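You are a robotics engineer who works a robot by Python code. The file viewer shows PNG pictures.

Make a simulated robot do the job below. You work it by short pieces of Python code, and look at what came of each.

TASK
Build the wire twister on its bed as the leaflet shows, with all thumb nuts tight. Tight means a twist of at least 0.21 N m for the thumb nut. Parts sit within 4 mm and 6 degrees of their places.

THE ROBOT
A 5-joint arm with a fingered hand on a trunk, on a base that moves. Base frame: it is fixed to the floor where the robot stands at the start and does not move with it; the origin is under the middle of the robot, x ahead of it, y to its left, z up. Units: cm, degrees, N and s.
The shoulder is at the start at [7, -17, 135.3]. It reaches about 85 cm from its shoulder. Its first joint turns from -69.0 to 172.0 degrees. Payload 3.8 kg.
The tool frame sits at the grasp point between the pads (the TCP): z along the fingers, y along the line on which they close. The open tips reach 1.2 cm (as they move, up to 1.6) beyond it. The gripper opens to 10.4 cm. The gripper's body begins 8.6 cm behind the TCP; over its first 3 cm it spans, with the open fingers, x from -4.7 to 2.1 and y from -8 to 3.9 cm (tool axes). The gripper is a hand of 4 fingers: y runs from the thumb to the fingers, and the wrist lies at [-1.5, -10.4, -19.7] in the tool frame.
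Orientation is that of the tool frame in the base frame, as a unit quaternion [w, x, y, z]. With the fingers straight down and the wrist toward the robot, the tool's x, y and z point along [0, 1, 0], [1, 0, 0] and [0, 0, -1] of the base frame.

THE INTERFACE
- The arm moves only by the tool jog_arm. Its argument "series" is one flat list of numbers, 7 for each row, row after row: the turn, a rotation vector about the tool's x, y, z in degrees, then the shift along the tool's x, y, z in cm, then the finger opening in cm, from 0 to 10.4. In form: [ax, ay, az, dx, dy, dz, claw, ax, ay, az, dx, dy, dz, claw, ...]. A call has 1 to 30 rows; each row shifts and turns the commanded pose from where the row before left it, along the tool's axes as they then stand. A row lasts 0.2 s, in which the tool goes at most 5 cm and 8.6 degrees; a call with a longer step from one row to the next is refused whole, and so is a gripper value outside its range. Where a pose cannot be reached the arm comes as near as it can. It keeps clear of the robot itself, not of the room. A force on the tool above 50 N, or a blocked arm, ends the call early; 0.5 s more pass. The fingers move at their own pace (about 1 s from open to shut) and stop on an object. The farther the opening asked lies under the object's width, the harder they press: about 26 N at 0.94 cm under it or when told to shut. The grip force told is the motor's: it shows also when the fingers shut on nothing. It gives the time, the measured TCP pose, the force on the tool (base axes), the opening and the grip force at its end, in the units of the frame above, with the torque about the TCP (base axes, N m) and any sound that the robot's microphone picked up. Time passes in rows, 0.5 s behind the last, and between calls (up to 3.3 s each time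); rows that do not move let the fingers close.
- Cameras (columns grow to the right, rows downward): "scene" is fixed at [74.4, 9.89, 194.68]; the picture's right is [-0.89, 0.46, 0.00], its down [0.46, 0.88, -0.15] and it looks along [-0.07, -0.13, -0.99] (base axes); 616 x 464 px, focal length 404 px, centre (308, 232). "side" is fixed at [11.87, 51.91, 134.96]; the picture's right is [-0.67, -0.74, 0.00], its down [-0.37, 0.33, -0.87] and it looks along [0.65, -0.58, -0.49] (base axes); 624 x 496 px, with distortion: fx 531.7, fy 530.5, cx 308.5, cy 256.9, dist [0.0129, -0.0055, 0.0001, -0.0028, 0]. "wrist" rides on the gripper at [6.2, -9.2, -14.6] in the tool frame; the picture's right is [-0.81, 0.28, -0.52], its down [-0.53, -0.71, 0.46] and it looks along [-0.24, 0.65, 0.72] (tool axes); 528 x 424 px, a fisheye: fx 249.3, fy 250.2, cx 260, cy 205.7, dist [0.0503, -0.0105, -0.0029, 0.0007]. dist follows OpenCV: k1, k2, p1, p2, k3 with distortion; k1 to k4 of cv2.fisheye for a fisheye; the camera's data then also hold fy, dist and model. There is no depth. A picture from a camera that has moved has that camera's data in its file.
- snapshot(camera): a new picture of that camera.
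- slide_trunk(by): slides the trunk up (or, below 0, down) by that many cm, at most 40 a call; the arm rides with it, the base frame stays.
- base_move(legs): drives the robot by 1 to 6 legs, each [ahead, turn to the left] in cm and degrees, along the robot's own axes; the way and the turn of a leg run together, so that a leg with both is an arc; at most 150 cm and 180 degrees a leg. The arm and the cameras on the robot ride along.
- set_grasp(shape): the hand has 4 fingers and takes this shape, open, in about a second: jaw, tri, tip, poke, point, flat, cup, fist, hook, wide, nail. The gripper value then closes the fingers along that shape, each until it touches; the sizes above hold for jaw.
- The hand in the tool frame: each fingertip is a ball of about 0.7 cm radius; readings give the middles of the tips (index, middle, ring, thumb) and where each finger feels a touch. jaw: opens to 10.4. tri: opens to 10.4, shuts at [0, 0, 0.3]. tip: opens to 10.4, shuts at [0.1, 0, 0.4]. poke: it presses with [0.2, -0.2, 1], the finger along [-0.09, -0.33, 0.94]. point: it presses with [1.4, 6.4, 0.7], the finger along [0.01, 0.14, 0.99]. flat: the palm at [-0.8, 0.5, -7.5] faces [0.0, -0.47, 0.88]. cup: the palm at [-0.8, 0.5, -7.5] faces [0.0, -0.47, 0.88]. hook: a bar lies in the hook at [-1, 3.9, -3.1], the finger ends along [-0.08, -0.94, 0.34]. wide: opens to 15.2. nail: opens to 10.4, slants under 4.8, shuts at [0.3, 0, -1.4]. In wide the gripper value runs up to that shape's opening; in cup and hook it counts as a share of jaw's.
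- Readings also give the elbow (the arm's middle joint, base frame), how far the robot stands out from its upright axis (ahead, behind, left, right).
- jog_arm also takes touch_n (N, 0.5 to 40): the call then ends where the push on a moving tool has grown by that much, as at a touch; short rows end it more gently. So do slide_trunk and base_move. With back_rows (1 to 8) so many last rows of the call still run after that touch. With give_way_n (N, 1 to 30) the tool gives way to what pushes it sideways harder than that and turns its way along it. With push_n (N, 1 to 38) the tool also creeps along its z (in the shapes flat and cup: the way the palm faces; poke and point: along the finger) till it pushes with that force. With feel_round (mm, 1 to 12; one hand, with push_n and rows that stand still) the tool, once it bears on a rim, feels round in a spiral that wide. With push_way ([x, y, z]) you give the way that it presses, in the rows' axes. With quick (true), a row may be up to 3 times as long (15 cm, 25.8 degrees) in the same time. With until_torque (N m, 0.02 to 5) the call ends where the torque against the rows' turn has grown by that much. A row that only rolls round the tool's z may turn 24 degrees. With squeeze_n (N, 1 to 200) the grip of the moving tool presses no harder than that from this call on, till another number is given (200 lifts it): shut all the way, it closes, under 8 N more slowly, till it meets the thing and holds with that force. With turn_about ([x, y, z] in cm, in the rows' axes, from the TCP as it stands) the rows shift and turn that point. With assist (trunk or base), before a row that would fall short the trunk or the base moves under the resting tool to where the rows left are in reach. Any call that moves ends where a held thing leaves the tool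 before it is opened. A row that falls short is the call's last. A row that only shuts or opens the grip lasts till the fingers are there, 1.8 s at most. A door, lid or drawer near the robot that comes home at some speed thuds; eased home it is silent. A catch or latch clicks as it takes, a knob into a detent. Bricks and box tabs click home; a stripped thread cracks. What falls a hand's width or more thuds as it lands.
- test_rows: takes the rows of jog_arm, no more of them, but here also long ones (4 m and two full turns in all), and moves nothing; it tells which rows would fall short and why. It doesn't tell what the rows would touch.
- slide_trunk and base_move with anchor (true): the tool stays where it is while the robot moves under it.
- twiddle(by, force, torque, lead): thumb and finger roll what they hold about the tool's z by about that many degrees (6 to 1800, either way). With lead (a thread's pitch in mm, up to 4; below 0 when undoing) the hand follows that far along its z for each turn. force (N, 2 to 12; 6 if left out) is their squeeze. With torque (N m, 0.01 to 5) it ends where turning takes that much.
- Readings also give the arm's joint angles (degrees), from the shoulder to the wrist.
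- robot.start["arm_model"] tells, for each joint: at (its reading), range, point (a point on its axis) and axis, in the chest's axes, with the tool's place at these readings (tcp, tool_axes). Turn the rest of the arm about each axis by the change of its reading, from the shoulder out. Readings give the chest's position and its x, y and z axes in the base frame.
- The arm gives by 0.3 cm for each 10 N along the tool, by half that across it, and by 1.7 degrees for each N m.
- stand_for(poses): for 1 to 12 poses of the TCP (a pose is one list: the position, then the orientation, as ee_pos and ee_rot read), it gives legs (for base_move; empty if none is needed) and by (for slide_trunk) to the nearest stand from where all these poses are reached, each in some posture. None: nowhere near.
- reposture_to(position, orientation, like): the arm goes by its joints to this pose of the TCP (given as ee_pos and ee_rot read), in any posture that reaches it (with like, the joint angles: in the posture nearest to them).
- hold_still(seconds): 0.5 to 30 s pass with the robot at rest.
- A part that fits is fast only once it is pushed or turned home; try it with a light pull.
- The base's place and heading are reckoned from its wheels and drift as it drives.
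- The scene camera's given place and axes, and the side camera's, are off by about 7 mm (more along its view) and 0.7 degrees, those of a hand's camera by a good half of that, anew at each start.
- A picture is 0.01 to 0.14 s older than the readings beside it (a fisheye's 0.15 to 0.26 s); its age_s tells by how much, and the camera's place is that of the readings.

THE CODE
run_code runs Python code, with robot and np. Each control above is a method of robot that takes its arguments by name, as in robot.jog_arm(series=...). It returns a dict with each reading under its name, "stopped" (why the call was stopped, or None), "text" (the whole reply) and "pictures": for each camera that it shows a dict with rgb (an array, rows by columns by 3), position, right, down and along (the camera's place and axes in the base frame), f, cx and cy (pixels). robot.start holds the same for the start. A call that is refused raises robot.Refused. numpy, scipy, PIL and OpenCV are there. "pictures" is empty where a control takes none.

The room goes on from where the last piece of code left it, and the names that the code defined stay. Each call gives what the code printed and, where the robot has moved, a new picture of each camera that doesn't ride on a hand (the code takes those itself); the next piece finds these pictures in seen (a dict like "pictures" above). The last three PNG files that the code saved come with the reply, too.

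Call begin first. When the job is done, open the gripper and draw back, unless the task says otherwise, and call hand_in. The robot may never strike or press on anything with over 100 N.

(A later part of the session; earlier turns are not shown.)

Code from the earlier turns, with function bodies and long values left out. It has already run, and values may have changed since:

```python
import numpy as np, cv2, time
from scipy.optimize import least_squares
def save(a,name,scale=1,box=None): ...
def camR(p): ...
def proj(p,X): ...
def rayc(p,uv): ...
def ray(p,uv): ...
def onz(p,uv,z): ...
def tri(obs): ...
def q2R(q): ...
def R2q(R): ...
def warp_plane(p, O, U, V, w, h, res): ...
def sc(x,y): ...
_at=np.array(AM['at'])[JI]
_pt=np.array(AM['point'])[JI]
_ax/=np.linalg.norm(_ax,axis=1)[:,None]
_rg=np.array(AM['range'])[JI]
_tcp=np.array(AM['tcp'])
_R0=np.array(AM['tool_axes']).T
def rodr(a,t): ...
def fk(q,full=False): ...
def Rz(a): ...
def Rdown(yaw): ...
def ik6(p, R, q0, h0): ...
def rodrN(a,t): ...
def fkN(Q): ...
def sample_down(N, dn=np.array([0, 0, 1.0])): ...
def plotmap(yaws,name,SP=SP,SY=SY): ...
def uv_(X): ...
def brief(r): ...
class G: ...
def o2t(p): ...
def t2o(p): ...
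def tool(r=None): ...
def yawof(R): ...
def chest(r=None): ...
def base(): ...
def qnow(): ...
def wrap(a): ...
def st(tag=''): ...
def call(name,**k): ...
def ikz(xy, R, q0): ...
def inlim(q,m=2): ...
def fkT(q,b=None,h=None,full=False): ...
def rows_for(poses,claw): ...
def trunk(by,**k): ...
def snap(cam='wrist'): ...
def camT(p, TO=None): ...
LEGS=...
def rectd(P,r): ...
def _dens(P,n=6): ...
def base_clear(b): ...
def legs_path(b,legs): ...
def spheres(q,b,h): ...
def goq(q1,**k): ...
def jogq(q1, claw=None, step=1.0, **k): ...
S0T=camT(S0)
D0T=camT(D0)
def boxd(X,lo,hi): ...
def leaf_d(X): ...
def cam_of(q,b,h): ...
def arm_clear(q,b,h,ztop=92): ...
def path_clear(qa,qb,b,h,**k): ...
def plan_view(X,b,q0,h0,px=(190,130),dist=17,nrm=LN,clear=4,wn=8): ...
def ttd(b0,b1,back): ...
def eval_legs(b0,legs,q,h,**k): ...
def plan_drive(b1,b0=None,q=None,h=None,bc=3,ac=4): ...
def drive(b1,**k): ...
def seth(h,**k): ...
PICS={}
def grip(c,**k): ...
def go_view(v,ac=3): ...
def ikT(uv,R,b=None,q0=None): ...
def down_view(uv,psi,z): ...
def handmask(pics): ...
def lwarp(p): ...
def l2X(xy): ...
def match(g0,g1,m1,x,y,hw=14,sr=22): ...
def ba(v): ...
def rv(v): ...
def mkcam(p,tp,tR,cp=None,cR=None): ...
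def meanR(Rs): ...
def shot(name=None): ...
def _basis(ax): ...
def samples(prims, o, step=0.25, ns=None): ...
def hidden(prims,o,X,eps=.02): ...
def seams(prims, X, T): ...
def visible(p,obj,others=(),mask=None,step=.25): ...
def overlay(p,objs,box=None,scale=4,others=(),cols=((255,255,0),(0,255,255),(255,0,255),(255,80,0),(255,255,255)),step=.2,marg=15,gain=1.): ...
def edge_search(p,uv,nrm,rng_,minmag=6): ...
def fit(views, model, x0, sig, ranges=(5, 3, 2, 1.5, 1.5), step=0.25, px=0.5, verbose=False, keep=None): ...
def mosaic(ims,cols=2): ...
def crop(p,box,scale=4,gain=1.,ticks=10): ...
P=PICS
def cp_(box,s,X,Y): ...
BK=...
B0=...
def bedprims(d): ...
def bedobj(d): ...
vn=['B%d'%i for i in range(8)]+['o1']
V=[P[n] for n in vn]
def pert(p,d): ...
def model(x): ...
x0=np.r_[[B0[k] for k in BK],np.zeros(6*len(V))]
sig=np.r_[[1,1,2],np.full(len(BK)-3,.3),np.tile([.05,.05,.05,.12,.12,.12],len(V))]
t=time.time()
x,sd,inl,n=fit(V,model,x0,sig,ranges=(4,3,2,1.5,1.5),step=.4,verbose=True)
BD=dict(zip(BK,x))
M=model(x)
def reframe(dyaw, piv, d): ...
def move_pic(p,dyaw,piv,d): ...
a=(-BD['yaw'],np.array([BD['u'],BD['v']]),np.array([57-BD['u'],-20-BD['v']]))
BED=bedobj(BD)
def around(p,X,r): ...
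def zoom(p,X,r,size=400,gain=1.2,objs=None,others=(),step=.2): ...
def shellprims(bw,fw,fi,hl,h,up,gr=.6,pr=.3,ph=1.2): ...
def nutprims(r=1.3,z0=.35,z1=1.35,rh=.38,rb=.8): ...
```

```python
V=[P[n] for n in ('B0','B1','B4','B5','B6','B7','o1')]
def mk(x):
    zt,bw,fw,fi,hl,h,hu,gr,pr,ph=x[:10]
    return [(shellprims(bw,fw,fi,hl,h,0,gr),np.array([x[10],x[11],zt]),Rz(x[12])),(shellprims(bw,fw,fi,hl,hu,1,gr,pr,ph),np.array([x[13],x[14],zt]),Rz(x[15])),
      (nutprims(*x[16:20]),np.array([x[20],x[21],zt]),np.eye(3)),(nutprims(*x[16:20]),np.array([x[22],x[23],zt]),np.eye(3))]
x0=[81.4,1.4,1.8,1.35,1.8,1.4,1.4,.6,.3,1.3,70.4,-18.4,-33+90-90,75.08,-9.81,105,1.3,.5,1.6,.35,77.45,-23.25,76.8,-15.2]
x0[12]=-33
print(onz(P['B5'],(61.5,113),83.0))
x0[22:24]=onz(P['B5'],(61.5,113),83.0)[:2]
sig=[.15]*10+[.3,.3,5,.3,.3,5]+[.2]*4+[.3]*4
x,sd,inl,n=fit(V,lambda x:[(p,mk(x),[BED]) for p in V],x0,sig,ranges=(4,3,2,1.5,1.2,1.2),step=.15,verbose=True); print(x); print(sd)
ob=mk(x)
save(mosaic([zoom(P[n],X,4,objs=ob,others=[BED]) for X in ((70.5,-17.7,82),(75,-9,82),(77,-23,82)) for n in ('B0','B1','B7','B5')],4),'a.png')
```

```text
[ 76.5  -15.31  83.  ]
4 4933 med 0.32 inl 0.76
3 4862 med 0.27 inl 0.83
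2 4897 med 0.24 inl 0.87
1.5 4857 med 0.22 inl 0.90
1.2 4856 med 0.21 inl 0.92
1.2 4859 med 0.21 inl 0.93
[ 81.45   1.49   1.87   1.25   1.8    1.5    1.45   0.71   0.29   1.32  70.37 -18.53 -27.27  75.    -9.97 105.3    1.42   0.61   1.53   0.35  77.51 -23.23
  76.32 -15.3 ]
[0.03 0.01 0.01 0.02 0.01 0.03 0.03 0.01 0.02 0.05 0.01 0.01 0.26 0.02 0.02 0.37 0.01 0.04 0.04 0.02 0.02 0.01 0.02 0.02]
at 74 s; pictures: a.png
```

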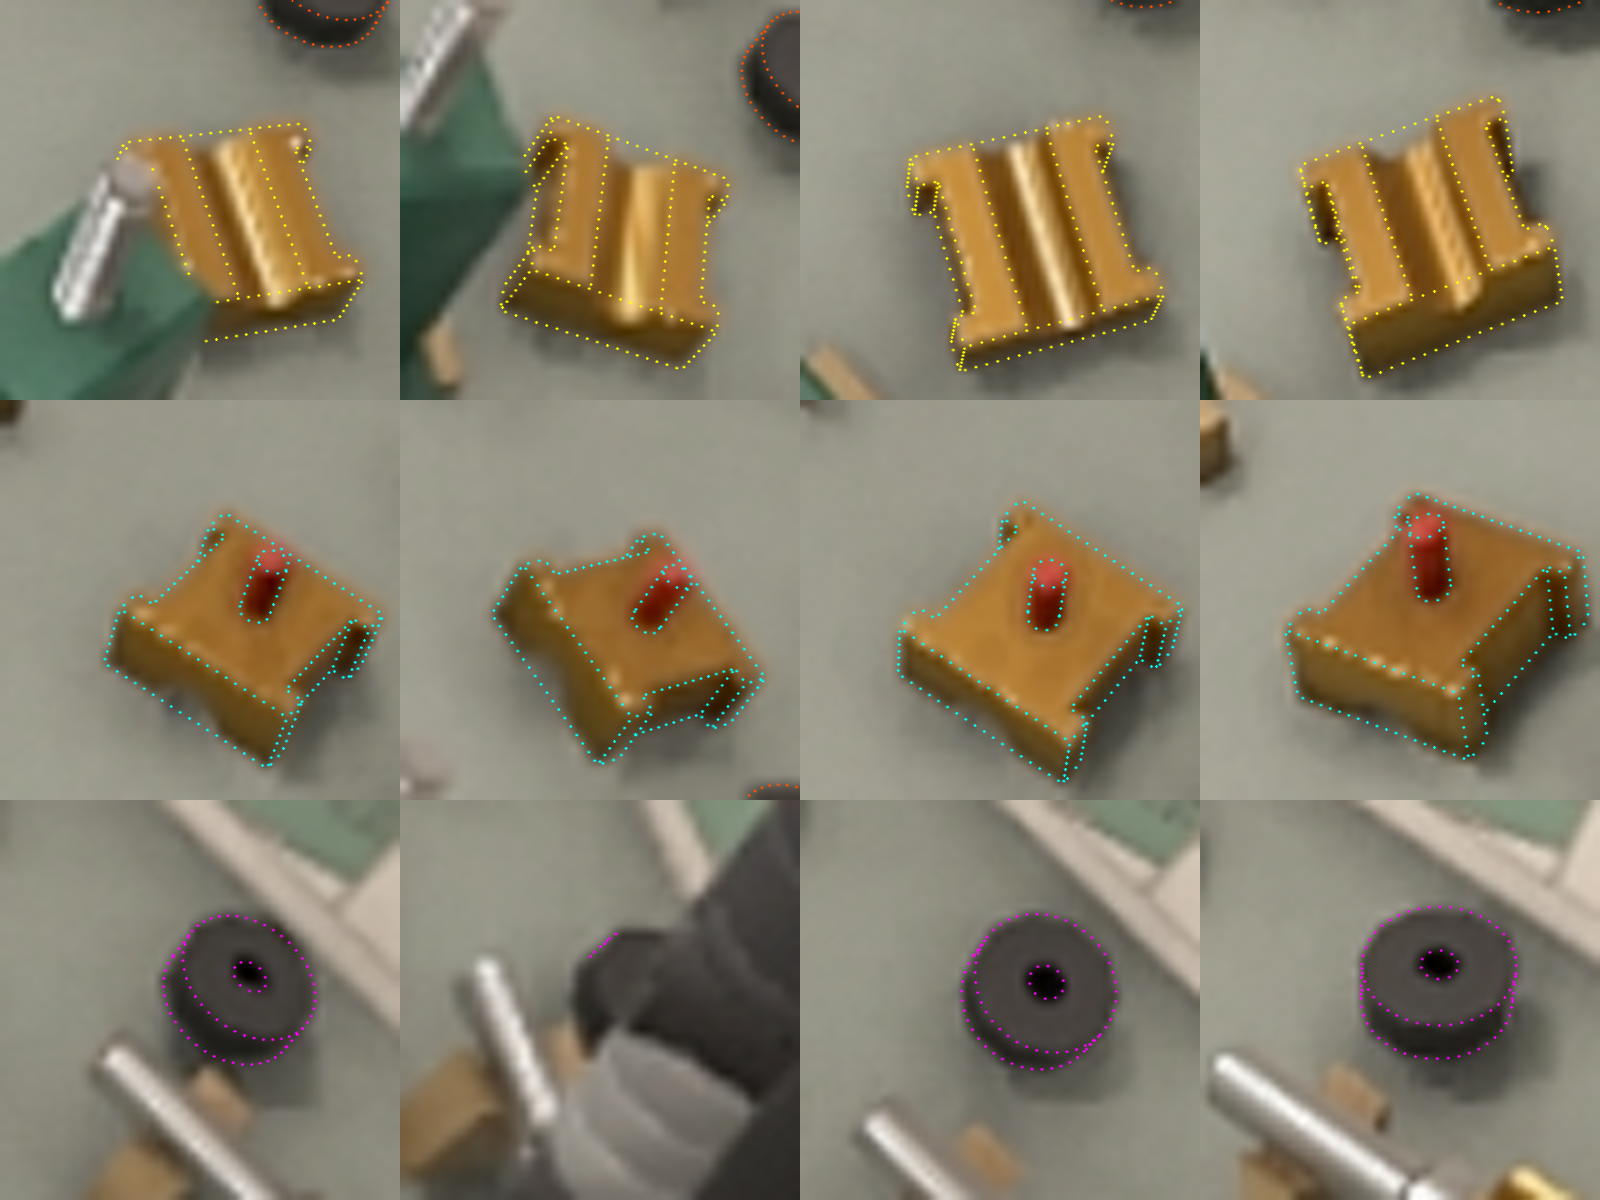

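```python
ZT=81.45; BD['zt']=ZT; BED=bedobj(BD)
SH_L=shellprims(1.49,1.87,1.25,1.8,1.5,0,.71); SH_U=shellprims(1.49,1.87,1.25,1.8,1.47,1,.71,.29,1.35); NUT=nutprims(1.42,.6,1.55,.35)
def obj(pr,u,v,yaw=0,z=None): return (pr,np.array([u,v,ZT if z is None else z],float),Rz(yaw))
KN=[obj(SH_L,70.37,-18.53,-27.3),obj(SH_U,75.0,-9.97,105.3),obj(NUT,77.51,-23.23),obj(NUT,76.32,-15.3)]
def fixcam(p,d):
    piv=np.array([65,-35,83.]); Rr=rv(d[3:6]); Rc=Rr@camR(p); return dict(p,position=Rr@(p['position']-piv)+piv+d[:3],right=Rc[:,0],down=Rc[:,1],along=Rc[:,2])
def init_cam(p,X,uv):
    r=least_squares(lambda d:np.r_[(proj(fixcam(p,d),X)-uv).ravel(),d[3:]/.7*.7,(fixcam(p,d)['position']-p['position'])/.9*.7],np.zeros(6)); print(r.x,np.abs(r.fun).max()); return r.x
X=np.array([[57-5.75,-20,92.39],[57-5.75,-27.96,92.39],[62.75,-20,92.39],[62.75,-27.96,92.39],[61.72,-45.87,88.44],[75,-9.97,84.2]])
dS=init_cam(S0T,X,np.array([sc(996,568),sc(929,509),sc(905,667),sc(838,606),sc(700,467),sc(890,851)]))
dD=init_cam(D0T,X,np.array([(384,286),(400,263),(314,270),(336,248),(378,229),(218,323.5)]))
FX={}
for nm,p,d0 in (('scene',S0T,dS),('side',D0T,dD)):
    x,sd,inl,n=fit([p],lambda d:[(fixcam(p,d),[BED]+KN,[])],d0,[.5]*3+[.5]*3,ranges=(2.5,2,1.5,1.2,1.2),step=.4); print(nm,x,sd,inl); FX[nm]=fixcam(p,x); print(FX[nm]['position']-p['position'])
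SC,SD=FX['scene'],FX['side']
im=np.ascontiguousarray(warp_plane(SC,np.array([108,18,ZT+1.5]),[0,-1,0],[-1,0,0],114,66,14))
for v_ in range(10,-96,-10): cv2.putText(im,str(v_),(int((18-v_)*14)+2,14),0,.45,(0,0,255),1); cv2.line(im,(int((18-v_)*14),0),(int((18-v_)*14),20),(0,0,255),1)
for u_ in range(100,39,-10): cv2.putText(im,str(u_),(0,int((108-u_)*14)-2),0,.45,(0,0,255),1); cv2.line(im,(0,int((108-u_)*14)),(20,int((108-u_)*14)),(0,0,255),1)
save(im,'a.png'); save(overlay(SD,[BED]+KN,(180,200,480,380),4),'b.png')
```

```text
[-0.73  0.06  0.15  0.17  0.22 -0.07] 0.853713782439911
[ 0.39 -1.25  0.88 -0.34 -0.72 -0.96] 1.1880126308780063
scene [-0.82  0.05 -0.67  0.53  0.55 -0.25] [0.01 0.02 0.09 0.14 0.2  0.04] 0.9519480959642169
[ 0.33 -1.02 -0.57]
side [ 0.3  -1.42  0.57 -0.48 -0.88 -1.18] [0.02 0.04 0.03 0.04 0.05 0.04] 0.8564238976736699
[ 1.17 -0.25 -0.66]
at 74 s; pictures: a.png, b.png
```

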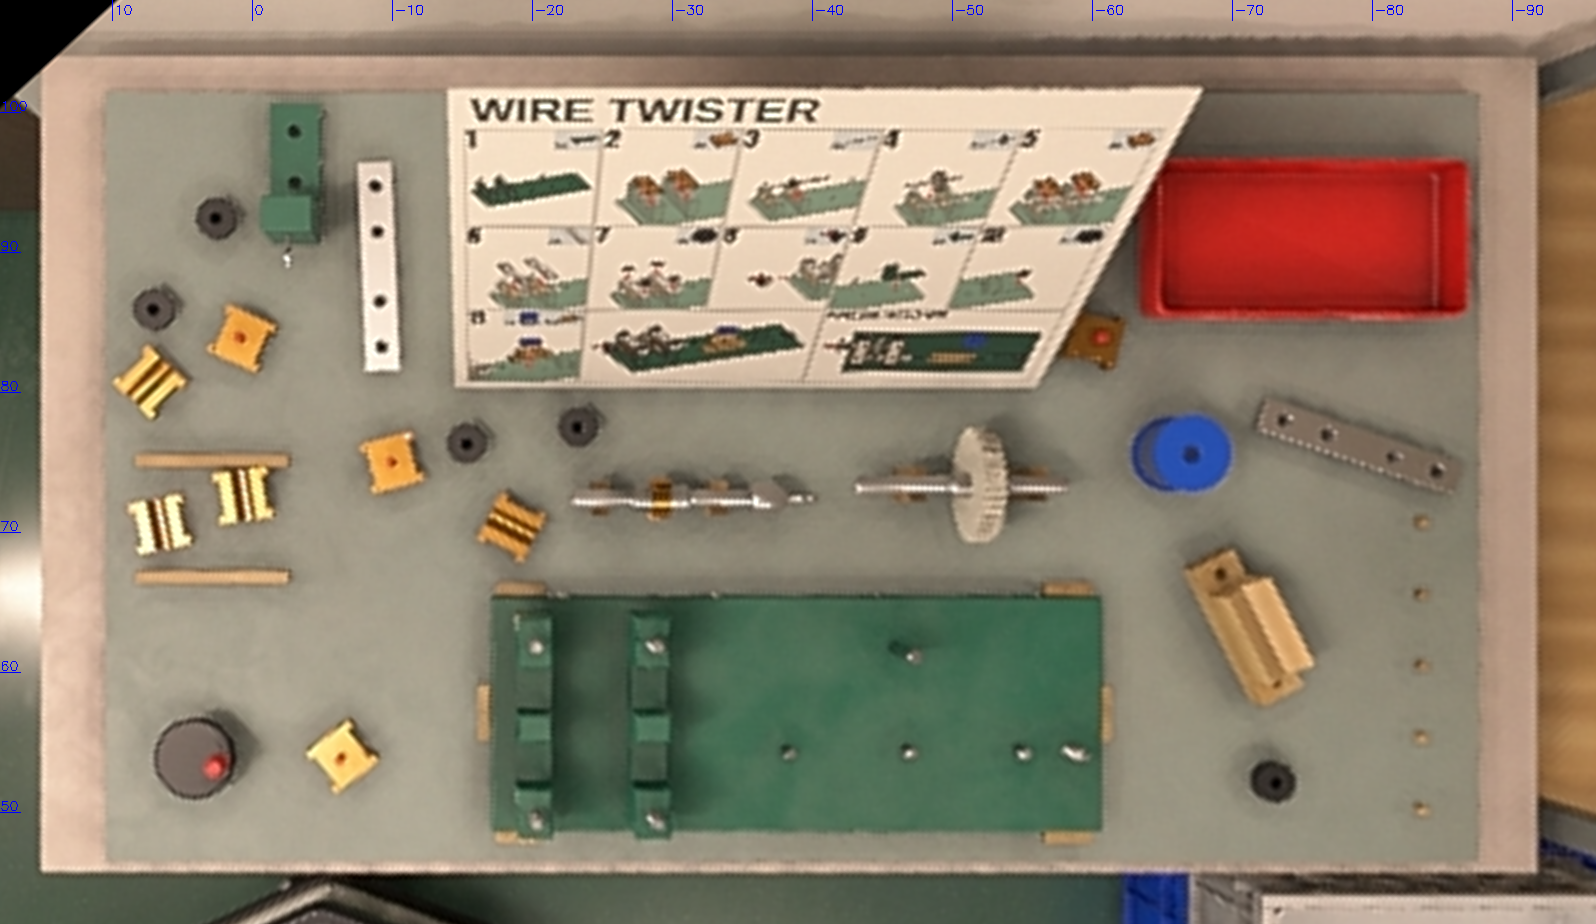

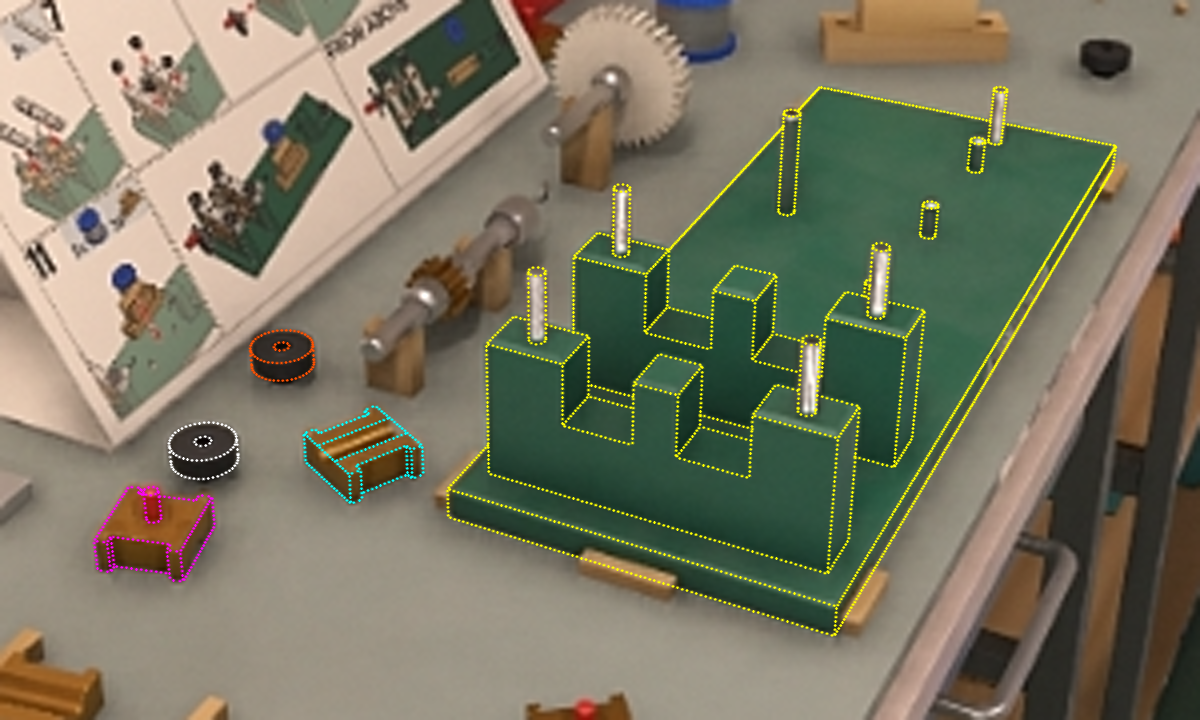

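```python
TIPS={}; ims=[]; ims2=[]; HP={}
for shp in ('tip','tri','jaw','nail'):
    call('set_grasp',shape=shp); TIPS[shp]=[]
    for c in (7,5,3.6,2.5,1.2):
        grip(c); r=call('hold_still',seconds=.5); TIPS[shp].append((c,r['finger_gap'],np.array(r['fingertips']))); print(shp,c,r['finger_gap'],r['fingertips'])
        HP[shp,c]=shot()
        if c==3.6:
            ims.append(crop(HP[shp,c],(190,140,350,330),2.5,1.3)); d=dict(SD,rgb=snap('side')['rgb']); ims2.append(zoom(d,tool()[0]+[-1,0,4],9,400))
save(np.vstack([mosaic(ims,4),mosaic(ims2,4)]),'a.png')
```

```text
tip 7 7.06 [[-0.07, 4.26, 0.36], [-0.88, -0.42, -4.74], [-2.47, -0.67, -5.5], [-0.04, -4.25, 0.34]]
tip 5 5.01 [[0.06, 3.14, 0.42], [-0.88, -0.42, -4.74], [-2.47, -0.67, -5.5], [-0.1, -3.31, 0.31]]
tip 3.6 3.69 [[0.03, 2.48, 0.41], [-0.88, -0.42, -4.74], [-2.47, -0.67, -5.5], [-0.01, -2.63, 0.3]]
tip 2.5 2.5 [[0.04, 1.9, 0.41], [-0.88, -0.42, -4.74], [-2.5, -0.75, -5.48], [0.01, -2.07, 0.29]]
tip 1.2 1.16 [[0.03, 1.24, 0.38], [-0.93, -0.43, -4.7], [-2.54, -0.65, -5.43], [-0.03, -1.41, 0.29]]
tri 7 7.18 [[0.79, 4.17, 0.38], [-0.89, 4.23, 0.39], [-2.54, -0.65, -5.43], [-0.05, -4.28, 0.27]]
tri 5 4.98 [[0.82, 3.18, 0.38], [-0.92, 3.27, 0.42], [-2.54, -0.65, -5.43], [0.04, -3.34, 0.25]]
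tri 3.6 3.62 [[0.79, 2.55, 0.35], [-0.88, 2.5, 0.42], [-2.54, -0.65, -5.43], [-0.08, -2.59, 0.29]]
tri 2.5 2.55 [[0.74, 1.89, 0.34], [-0.94, 1.85, 0.38], [-2.54, -0.65, -5.43], [0.0, -1.99, 0.26]]
tri 1.2 1.27 [[0.92, 1.28, 0.42], [-0.94, 1.24, 0.44], [-2.5, -0.69, -5.5], [0.04, -1.39, 0.36]]
jaw 7 7.12 [[0.66, 4.25, 0.38], [-1.09, 4.2, 0.39], [-2.74, 4.31, 0.09], [-0.07, -4.31, 0.27]]
jaw 5 5.01 [[0.55, 3.22, 0.39], [-1.07, 3.22, 0.43], [-2.68, 3.3, 0.08], [0.03, -3.3, 0.28]]
jaw 3.6 3.69 [[0.57, 2.48, 0.38], [-1.11, 2.48, 0.44], [-2.72, 2.55, 0.04], [0.04, -2.6, 0.35]]
jaw 2.5 2.36 [[0.63, 1.99, 0.35], [-1.16, 1.97, 0.38], [-2.81, 2.02, 0.15], [-0.04, -2.03, 0.28]]
jaw 1.2 1.25 [[0.64, 1.36, 0.42], [-1.09, 1.39, 0.41], [-2.74, 1.36, 0.08], [0.02, -1.38, 0.24]]
nail 7 7.08 [[0.02, 4.16, 0.33], [-0.94, -0.42, -4.62], [-2.47, -0.63, -5.47], [-0.03, -4.27, 0.17]]
nail 5 4.99 [[0.13, 3.16, -1.3], [-0.9, -0.37, -4.69], [-2.47, -0.72, -5.46], [0.18, -3.19, -1.32]]
nail 3.6 3.54 [[0.23, 2.45, -1.33], [-0.87, -0.38, -4.67], [-2.54, -0.72, -5.54], [0.17, -2.64, -1.48]]
nail 2.5 2.44 [[0.3, 1.79, -1.38], [-0.82, -0.45, -4.67], [-2.49, -0.7, -5.45], [0.23, -1.93, -1.61]]
nail 1.2 1.2 [[0.41, 1.34, -1.32], [-0.82, -0.45, -4.67], [-2.49, -0.7, -5.45], [0.31, -1.42, -1.48]]
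at 113 s; pictures: scene, side, a.png
```

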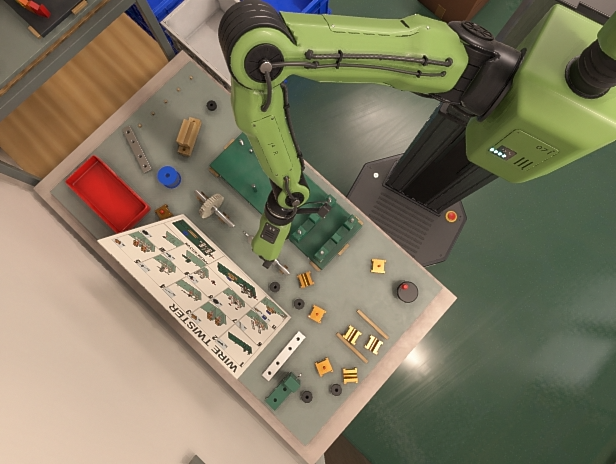

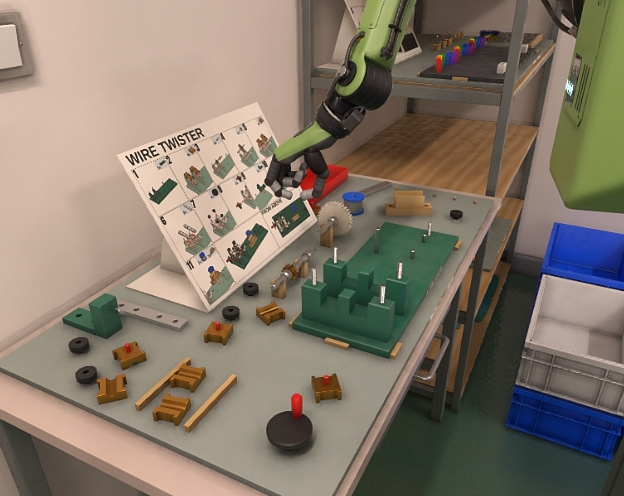

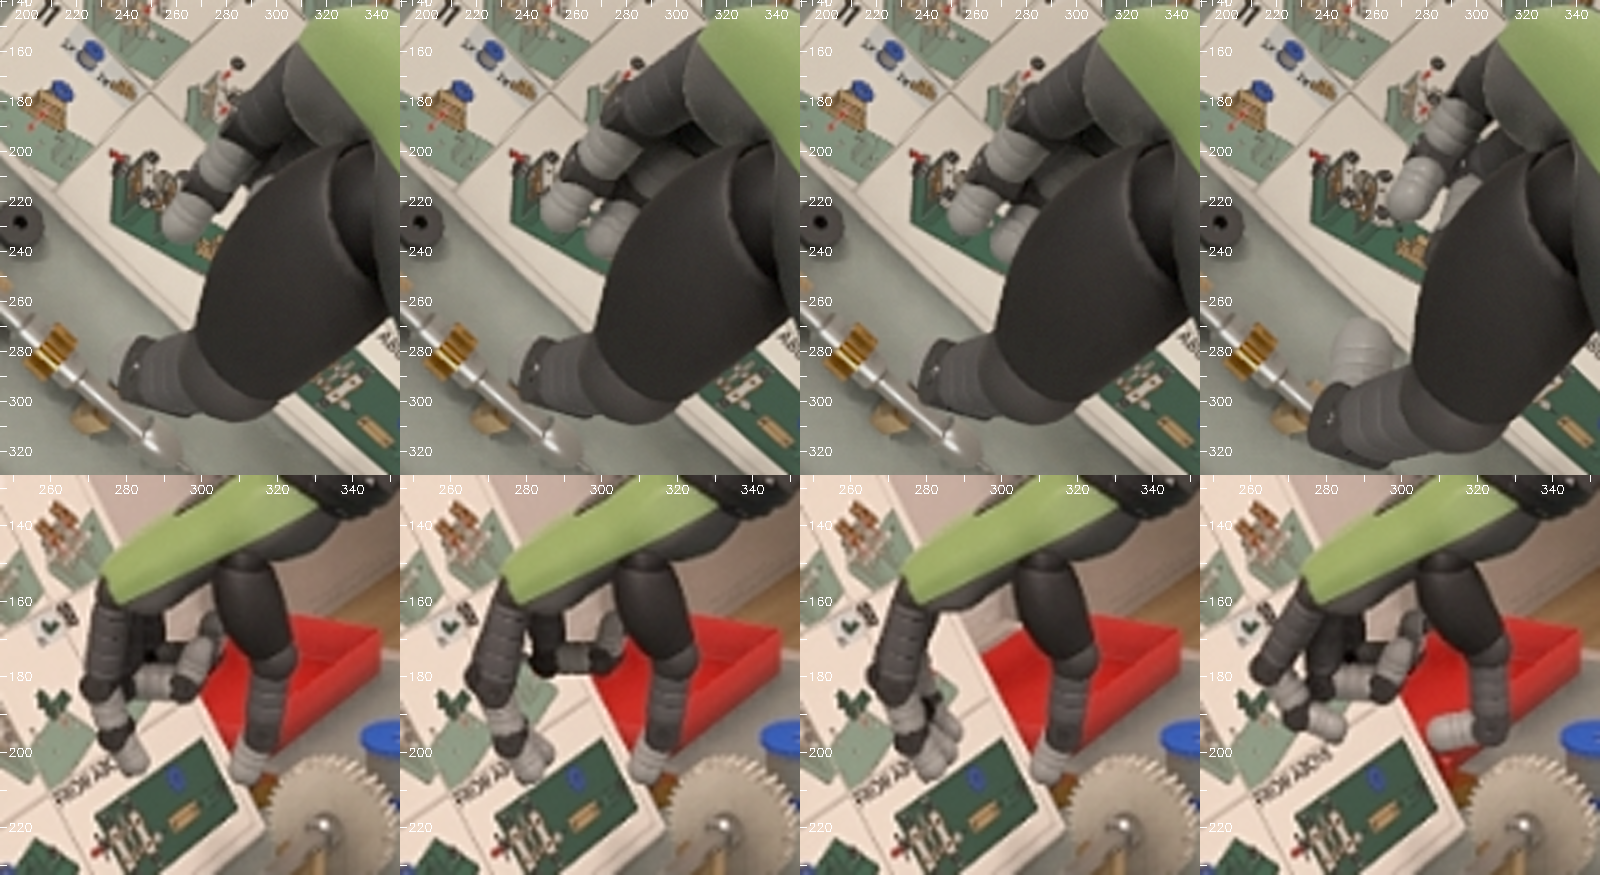

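```python
lib9=r'''
_S=_pt[1]; _L1=np.linalg.norm(_pt[2]-_S); _L2=np.linalg.norm(_pt[3]-_pt[2]); _a6t=_R0.T@_ax[4]; _wt=_R0.T@(_pt[3]-_tcp)
def sang(a,b,n):
    a=a-n*np.sum(a*n,-1,keepdims=True); b=b-n*np.sum(b*n,-1,keepdims=True)
    return np.arctan2(np.sum(np.cross(a,b)*n,-1),np.sum(a*b,-1))
def rotv(v,n,t): t=np.asarray(t)[...,None]; return v*np.cos(t)+np.cross(n,v)*np.sin(t)+n*np.sum(n*v,-1,keepdims=True)*(1-np.cos(t))
_n0=_ax[2]; _ang_a1=sang(_pt[2]-_S,_ax[1],_n0); _sgE=np.sign(sang(_pt[3]-_S,_pt[2]-_S,_n0)); _el0=sang(_pt[2]-_S,_pt[3]-_pt[2],_n0); _wr0=sang(_pt[3]-_pt[2],_ax[4],_n0)
def _geom(D,a6,sg):
    n=np.cross(D,a6); n=sg*n/(np.linalg.norm(n,axis=-1,keepdims=True)+1e-9); d=np.linalg.norm(D,axis=-1); c=(_L1**2+d*d-_L2**2)/(2*_L1*d)
    e=rotv(D/d[...,None],n,_sgE*np.arccos(np.clip(c,-1,1))); a1=rotv(e,n,_ang_a1)
    return n,e,a1,np.abs(c)<1
def ik_all(xy,R):
    # xy (N,2), R (N,3,3) in the chest frame -> index, q, tool z relative to the chest
    W=np.c_[xy,np.zeros(len(xy))]+R@_wt-_S; a6=R@_a6t; zs=np.arange(-58,30,2.); I=[];Q=[];Z=[]
    for sg in (1,-1):
        D=np.repeat(W[:,None],len(zs),1); D[...,2]=zs
        n,e,a1,ok=_geom(D,a6[:,None],sg); g=a1[...,1]
        i,j=np.nonzero((g[:,:-1]*g[:,1:]<0)&(ok[:,:-1]|ok[:,1:]))
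        if len(i)==0: continue
        lo,hi=zs[j].copy(),zs[j+1].copy(); gl=g[i,j]; D=W[i].copy()
        for it in range(14):
            D[:,2]=(lo+hi)/2; n,e,a1,ok=_geom(D,a6[i],sg); s=a1[:,1]*gl>0; lo=np.where(s,D[:,2],lo); hi=np.where(s,hi,D[:,2])
        q0=sang(_ax[1][None],a1,_ax[0][None]); nn=rotv(np.tile(_n0,(len(i),1)),_ax[0][None],q0); q1=sang(nn,n,a1)
        f=D-e*_L1; q3=sang(e,f,n)-_el0; q5=sang(f,a6[i],n)-_wr0
        nt=R[i]@(_R0.T@_n0); q6=sang(n,nt,a6[i])
        q=np.degrees(np.c_[q0,q1,q3,q5,q6])+_at; mid=_rg.mean(1); q=(q-mid+180)%360-180+mid
        m=ok&(np.abs(a1[:,1])<.01)&(q>_rg[:,0]).all(1)&(q<_rg[:,1]).all(1)
        I.append(i[m]); Q.append(q[m]); Z.append((D[:,2]-W[i,2])[m])
    if not I: return np.zeros(0,int),np.zeros((0,5)),np.zeros(0)
    return np.concatenate(I),np.concatenate(Q),np.concatenate(Z)
def RzN(a):
    a=np.radians(a); c,s=np.cos(a),np.sin(a); o=np.zeros((len(a),3,3)); o[:,0,0]=c;o[:,0,1]=-s;o[:,1,0]=s;o[:,1,1]=c;o[:,2,2]=1; return o
def famok(Q): return (Q[:,0]<25)&(Q[:,1]>25)&(Q[:,4]>-30)
def reach(Bs,p,R,hmax=137,hmin=100,fam=famok):
    # for many stands: best solution for one pose -> q, chest height, margin
    Z=RzN(-Bs[:,2]); xy=np.einsum('nij,nj->ni',Z,np.c_[p[:2]-Bs[:,:2],np.zeros(len(Bs))])[:,:2]
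    near=np.nonzero(np.linalg.norm(xy-[7,-17],axis=1)<80)[0]
    i,Q,dz=ik_all(xy[near],(Z@R)[near]); i=near[i]; h=p[2]-dz; m=fam(Q)&(h<hmax)&(h>hmin); i,Q,h=i[m],Q[m],h[m]
    mg=np.minimum(Q-_rg[:,0],_rg[:,1]-Q); mg[:,2]=np.minimum(mg[:,2],(Q[:,2]-15)*.6); mg=mg.min(1)-np.maximum(0,Q[:,0]+25)*.2
    oq=np.full((len(Bs),5),np.nan); oh=np.full(len(Bs),np.nan); om=np.full(len(Bs),-99.)
    o=np.argsort(mg); oq[i[o]]=Q[o]; oh[i[o]]=h[o]; om[i[o]]=mg[o]
    return oq,oh,om
def stands(targets,n=3,tol=2.,hmax=137,hmin=100,near=None,fam=famok,bc=4,show=True,ac=None):
    Bs=G.Bs; sc=np.full(len(Bs),12.); idx=np.nonzero(G.Bc>=bc)[0]
    for p,R in targets:
        p=np.array(p,float)
        for d in ([0,0,0],[tol,0,0],[-tol,0,0],[0,tol,0],[0,-tol,0]):
            q,h,m=reach(Bs[idx],p+d,R,hmax+(3 if any(d) else 0),hmin,fam); sc[idx]=np.minimum(sc[idx],m+(2 if any(d) else 0)); idx=idx[sc[idx]>2]
            if len(idx)==0: return []
    near=base() if near is None else np.array(near)
    s=sc[idx]+np.minimum(G.Bc[idx],8)*.5-.03*np.linalg.norm(Bs[idx,:2]-near[:2],axis=1)-.02*np.abs(wrap(Bs[idx,2]-near[2])); out=[]
    for k in idx[np.argsort(-s)]:
        if any(np.linalg.norm((Bs[k]-o)*[1,1,.7])<12 for o in out): continue
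        sol=[reach(Bs[k][None],np.array(p,float),R,hmax,hmin,fam) for p,R in targets]
        out.append(Bs[k])
        if show: print('stand',Bs[k],'margin %.1f clear %.1f of %d'%(sc[k],G.Bc[k],len(idx)),[(np.round(q[0]).astype(int).tolist(),int(h[0])) for q,h,m in sol])
        if len(out)>=n: break
    return out
def ikT(uv,R,b=None,q0=None,fam=famok):
    b=base() if b is None else np.array(b,float)
    if q0 is not None:
        Z=Rz(-b[2]); xy=(Z@np.r_[np.array(uv[:2])-b[:2],0])[:2]; q,e=ikz(xy,Z@R,q0)
        return q if e<.01 and inlim(q,.5) else None
    q,h,m=reach(b[None],np.r_[uv[:2],85.],R,150,60,fam)
    return None if m[0]<-50 else ikT(uv,R,b,q[0])
'''
open('lib9.py','w').write(lib9); exec(lib9)
LEGS[0]=(48,53,6,13); LEGS[4]=(50,103,6,13)
t=time.time()
Bs=np.array([(u,v,th) for u in np.arange(-16,84,3.) for v in np.arange(-66,80,3.) for th in np.arange(-80,131,10.) if u<32 or v>28])
Bc=np.array([base_clear(b) for b in Bs]); G.Bs=Bs[Bc>=3]; G.Bc=Bc[Bc>=3]; print(len(G.Bs),time.time()-t)
i,Q,dz=ik_all(np.array([[50.18,-31.88]]),_R0[None]); print(Q,dz)
PART={'L1':(SH_L,70.37,-18.53,-27.3),'L2':(SH_L,72.3,.7,-85),'L3':(SH_L,70.2,6.6,-80),'L4':(SH_L,80.3,7.3,45),'U1':(SH_U,75.0,-9.97,105.3),'U2':(SH_U,83.4,.6,-20),'U3':(SH_U,53.6,-6.5,-60),'U4':(SH_U,83.2,-59.7,-5),
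'N1':(NUT,77.51,-23.23,0),'N2':(NUT,76.32,-15.3,0),'N3':(NUT,85.5,7.1,0),'N4':(NUT,92,2.6,0),'N5':(NUT,51.8,-73,0)}
OB={k:obj(*v) for k,v in PART.items()}; OB['bed']=BED
RAIL=[('b',(-.45,-5.5,0),(.45,5.5,.9))]; OB['R1']=obj(RAIL,74.7,2.8); OB['R2']=obj(RAIL,66.4,2.8)
def fit_part(k,V,sig=(.4,.4,6),ranges=(4,3,2,1.5,1.2),others=None):
    pr,pos,R=OB[k]; oth=[o for n,o in OB.items() if n!=k and np.linalg.norm(o[1][:2]-pos[:2])<(60 if n=='bed' else 9)] if others is None else others
    mk=lambda x:(pr,pos+[x[0],x[1],0],Rz(x[2])@R)
    x,sd,inl,n=fit(V,lambda x:[(p,[mk(x)],oth) for p in V],[0,0,0],sig,ranges,step=.15); OB[k]=mk(x)
    return x,sd,inl,n
def oyaw(k): R=OB[k][2]; return float(np.degrees(np.arctan2(R[1,0],R[0,0])))
ims=[zoom(SC,OB[k][1],4,260,objs=[OB[k]]) for k in PART]
save(mosaic(ims,5),'a.png')
```

```text
17442 4.4104163646698
[[-52.92 138.19 114.92 -24.88 138.16]] [-32.48]
at 113 s; pictures: a.png
```

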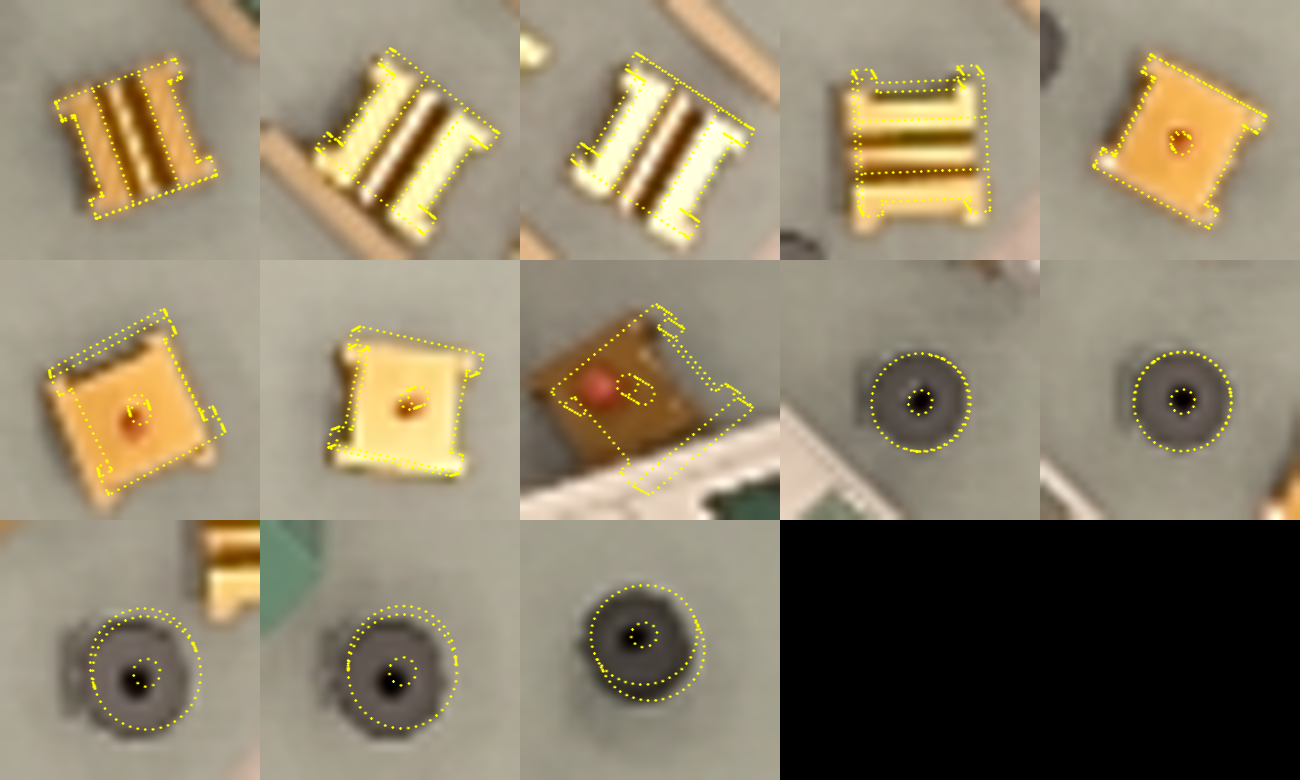

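```python
OB['U2']=obj(SH_U,83.7,.9,70); OB['U4']=obj(SH_U,83.5,-60.3,85); OB['L4']=obj(SH_L,80.5,7.6,45); OB['N3']=obj(NUT,85.8,7.2); OB['N4']=obj(NUT,92.3,2.7)
V=[SC,SD]+[P[n] for n in ('B0','B1','B7','o1','B2','B4','B6')]
for k in PART:
    VV=V if k not in('U4','N5') else [SC,P['o1'],P['B4'],P['B6']] if k=='N5' else [SC,P['o1'],P['B4']]
    x,sd,inl,n=fit_part(k,VV,(.4,.4,8 if k[0]!='N' else .01),ranges=(4,3,3,2,1.5,1.2)); print(k,OB[k][1][:2],round(oyaw(k),1),sd,round(inl,2))
def mk(x): 
    pr=[('b',(-x[0],-x[1],0),(x[0],x[1],x[2]))]; return [obj(pr,x[3],x[4],x[7]),obj(pr,x[5],x[6],x[7])]
x,sd,inl,n=fit(V,lambda x:[(p,mk(x),[OB['L2'],OB['L3'],BED]) for p in V],[.45,5.5,.9,74.9,2.9,66.5,2.9,0],[.2,.3,.3,.3,.3,.3,.3,1]); print(x,inl); OB['R1'],OB['R2']=mk(x)
ims=[zoom(SC,OB[k][1],4,200,objs=[OB[k]]) for k in PART]
save(mosaic(ims,7),'a.png'); save(overlay(SD,[OB[k] for k in ('L2','L3','L4','R1','R2','U2','N3','N4')],(50,280,250,440),6),'b.png')
```

```text
L1 [ 70.38 -18.52] -27.2 [0.01 0.01 0.28] 0.91
L2 [72.62  0.63] -81.3 [0.01 0.01 0.36] 0.91
L3 [70.55  6.57] -78.8 [0.01 0.01 0.39] 0.87
L4 [80.7   7.31] 46.1 [0.01 0.01 0.36] 0.89
U1 [75.   -9.98] 105.4 [0.01 0.01 0.35] 0.92
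U2 [83.85  0.74] 65.6 [0.01 0.01 0.42] 0.91
U3 [53.97 -6.43] -52.8 [0.01 0.01 0.34] 0.91
U4 [ 83.91 -60.27] 76.1 [0.03 0.02 0.84] 0.72
N1 [ 77.5  -23.24] 0.0 [0.01 0.01 0.01] 0.92
N2 [ 76.31 -15.3 ] 0.0 [0.01 0.01 0.01] 0.96
N3 [85.88  7.05] -0.0 [0.02 0.02 0.01] 0.86
N4 [92.39  2.59] -0.0 [0.02 0.02 0.01] 0.86
N5 [ 52.14 -73.17] 0.0 [0.03 0.04 0.01] 0.94
[ 0.    5.44  1.04 74.76  2.89 66.39  2.88 -0.14] 0.9564612912951241
at 113 s; pictures: a.png, b.png
```

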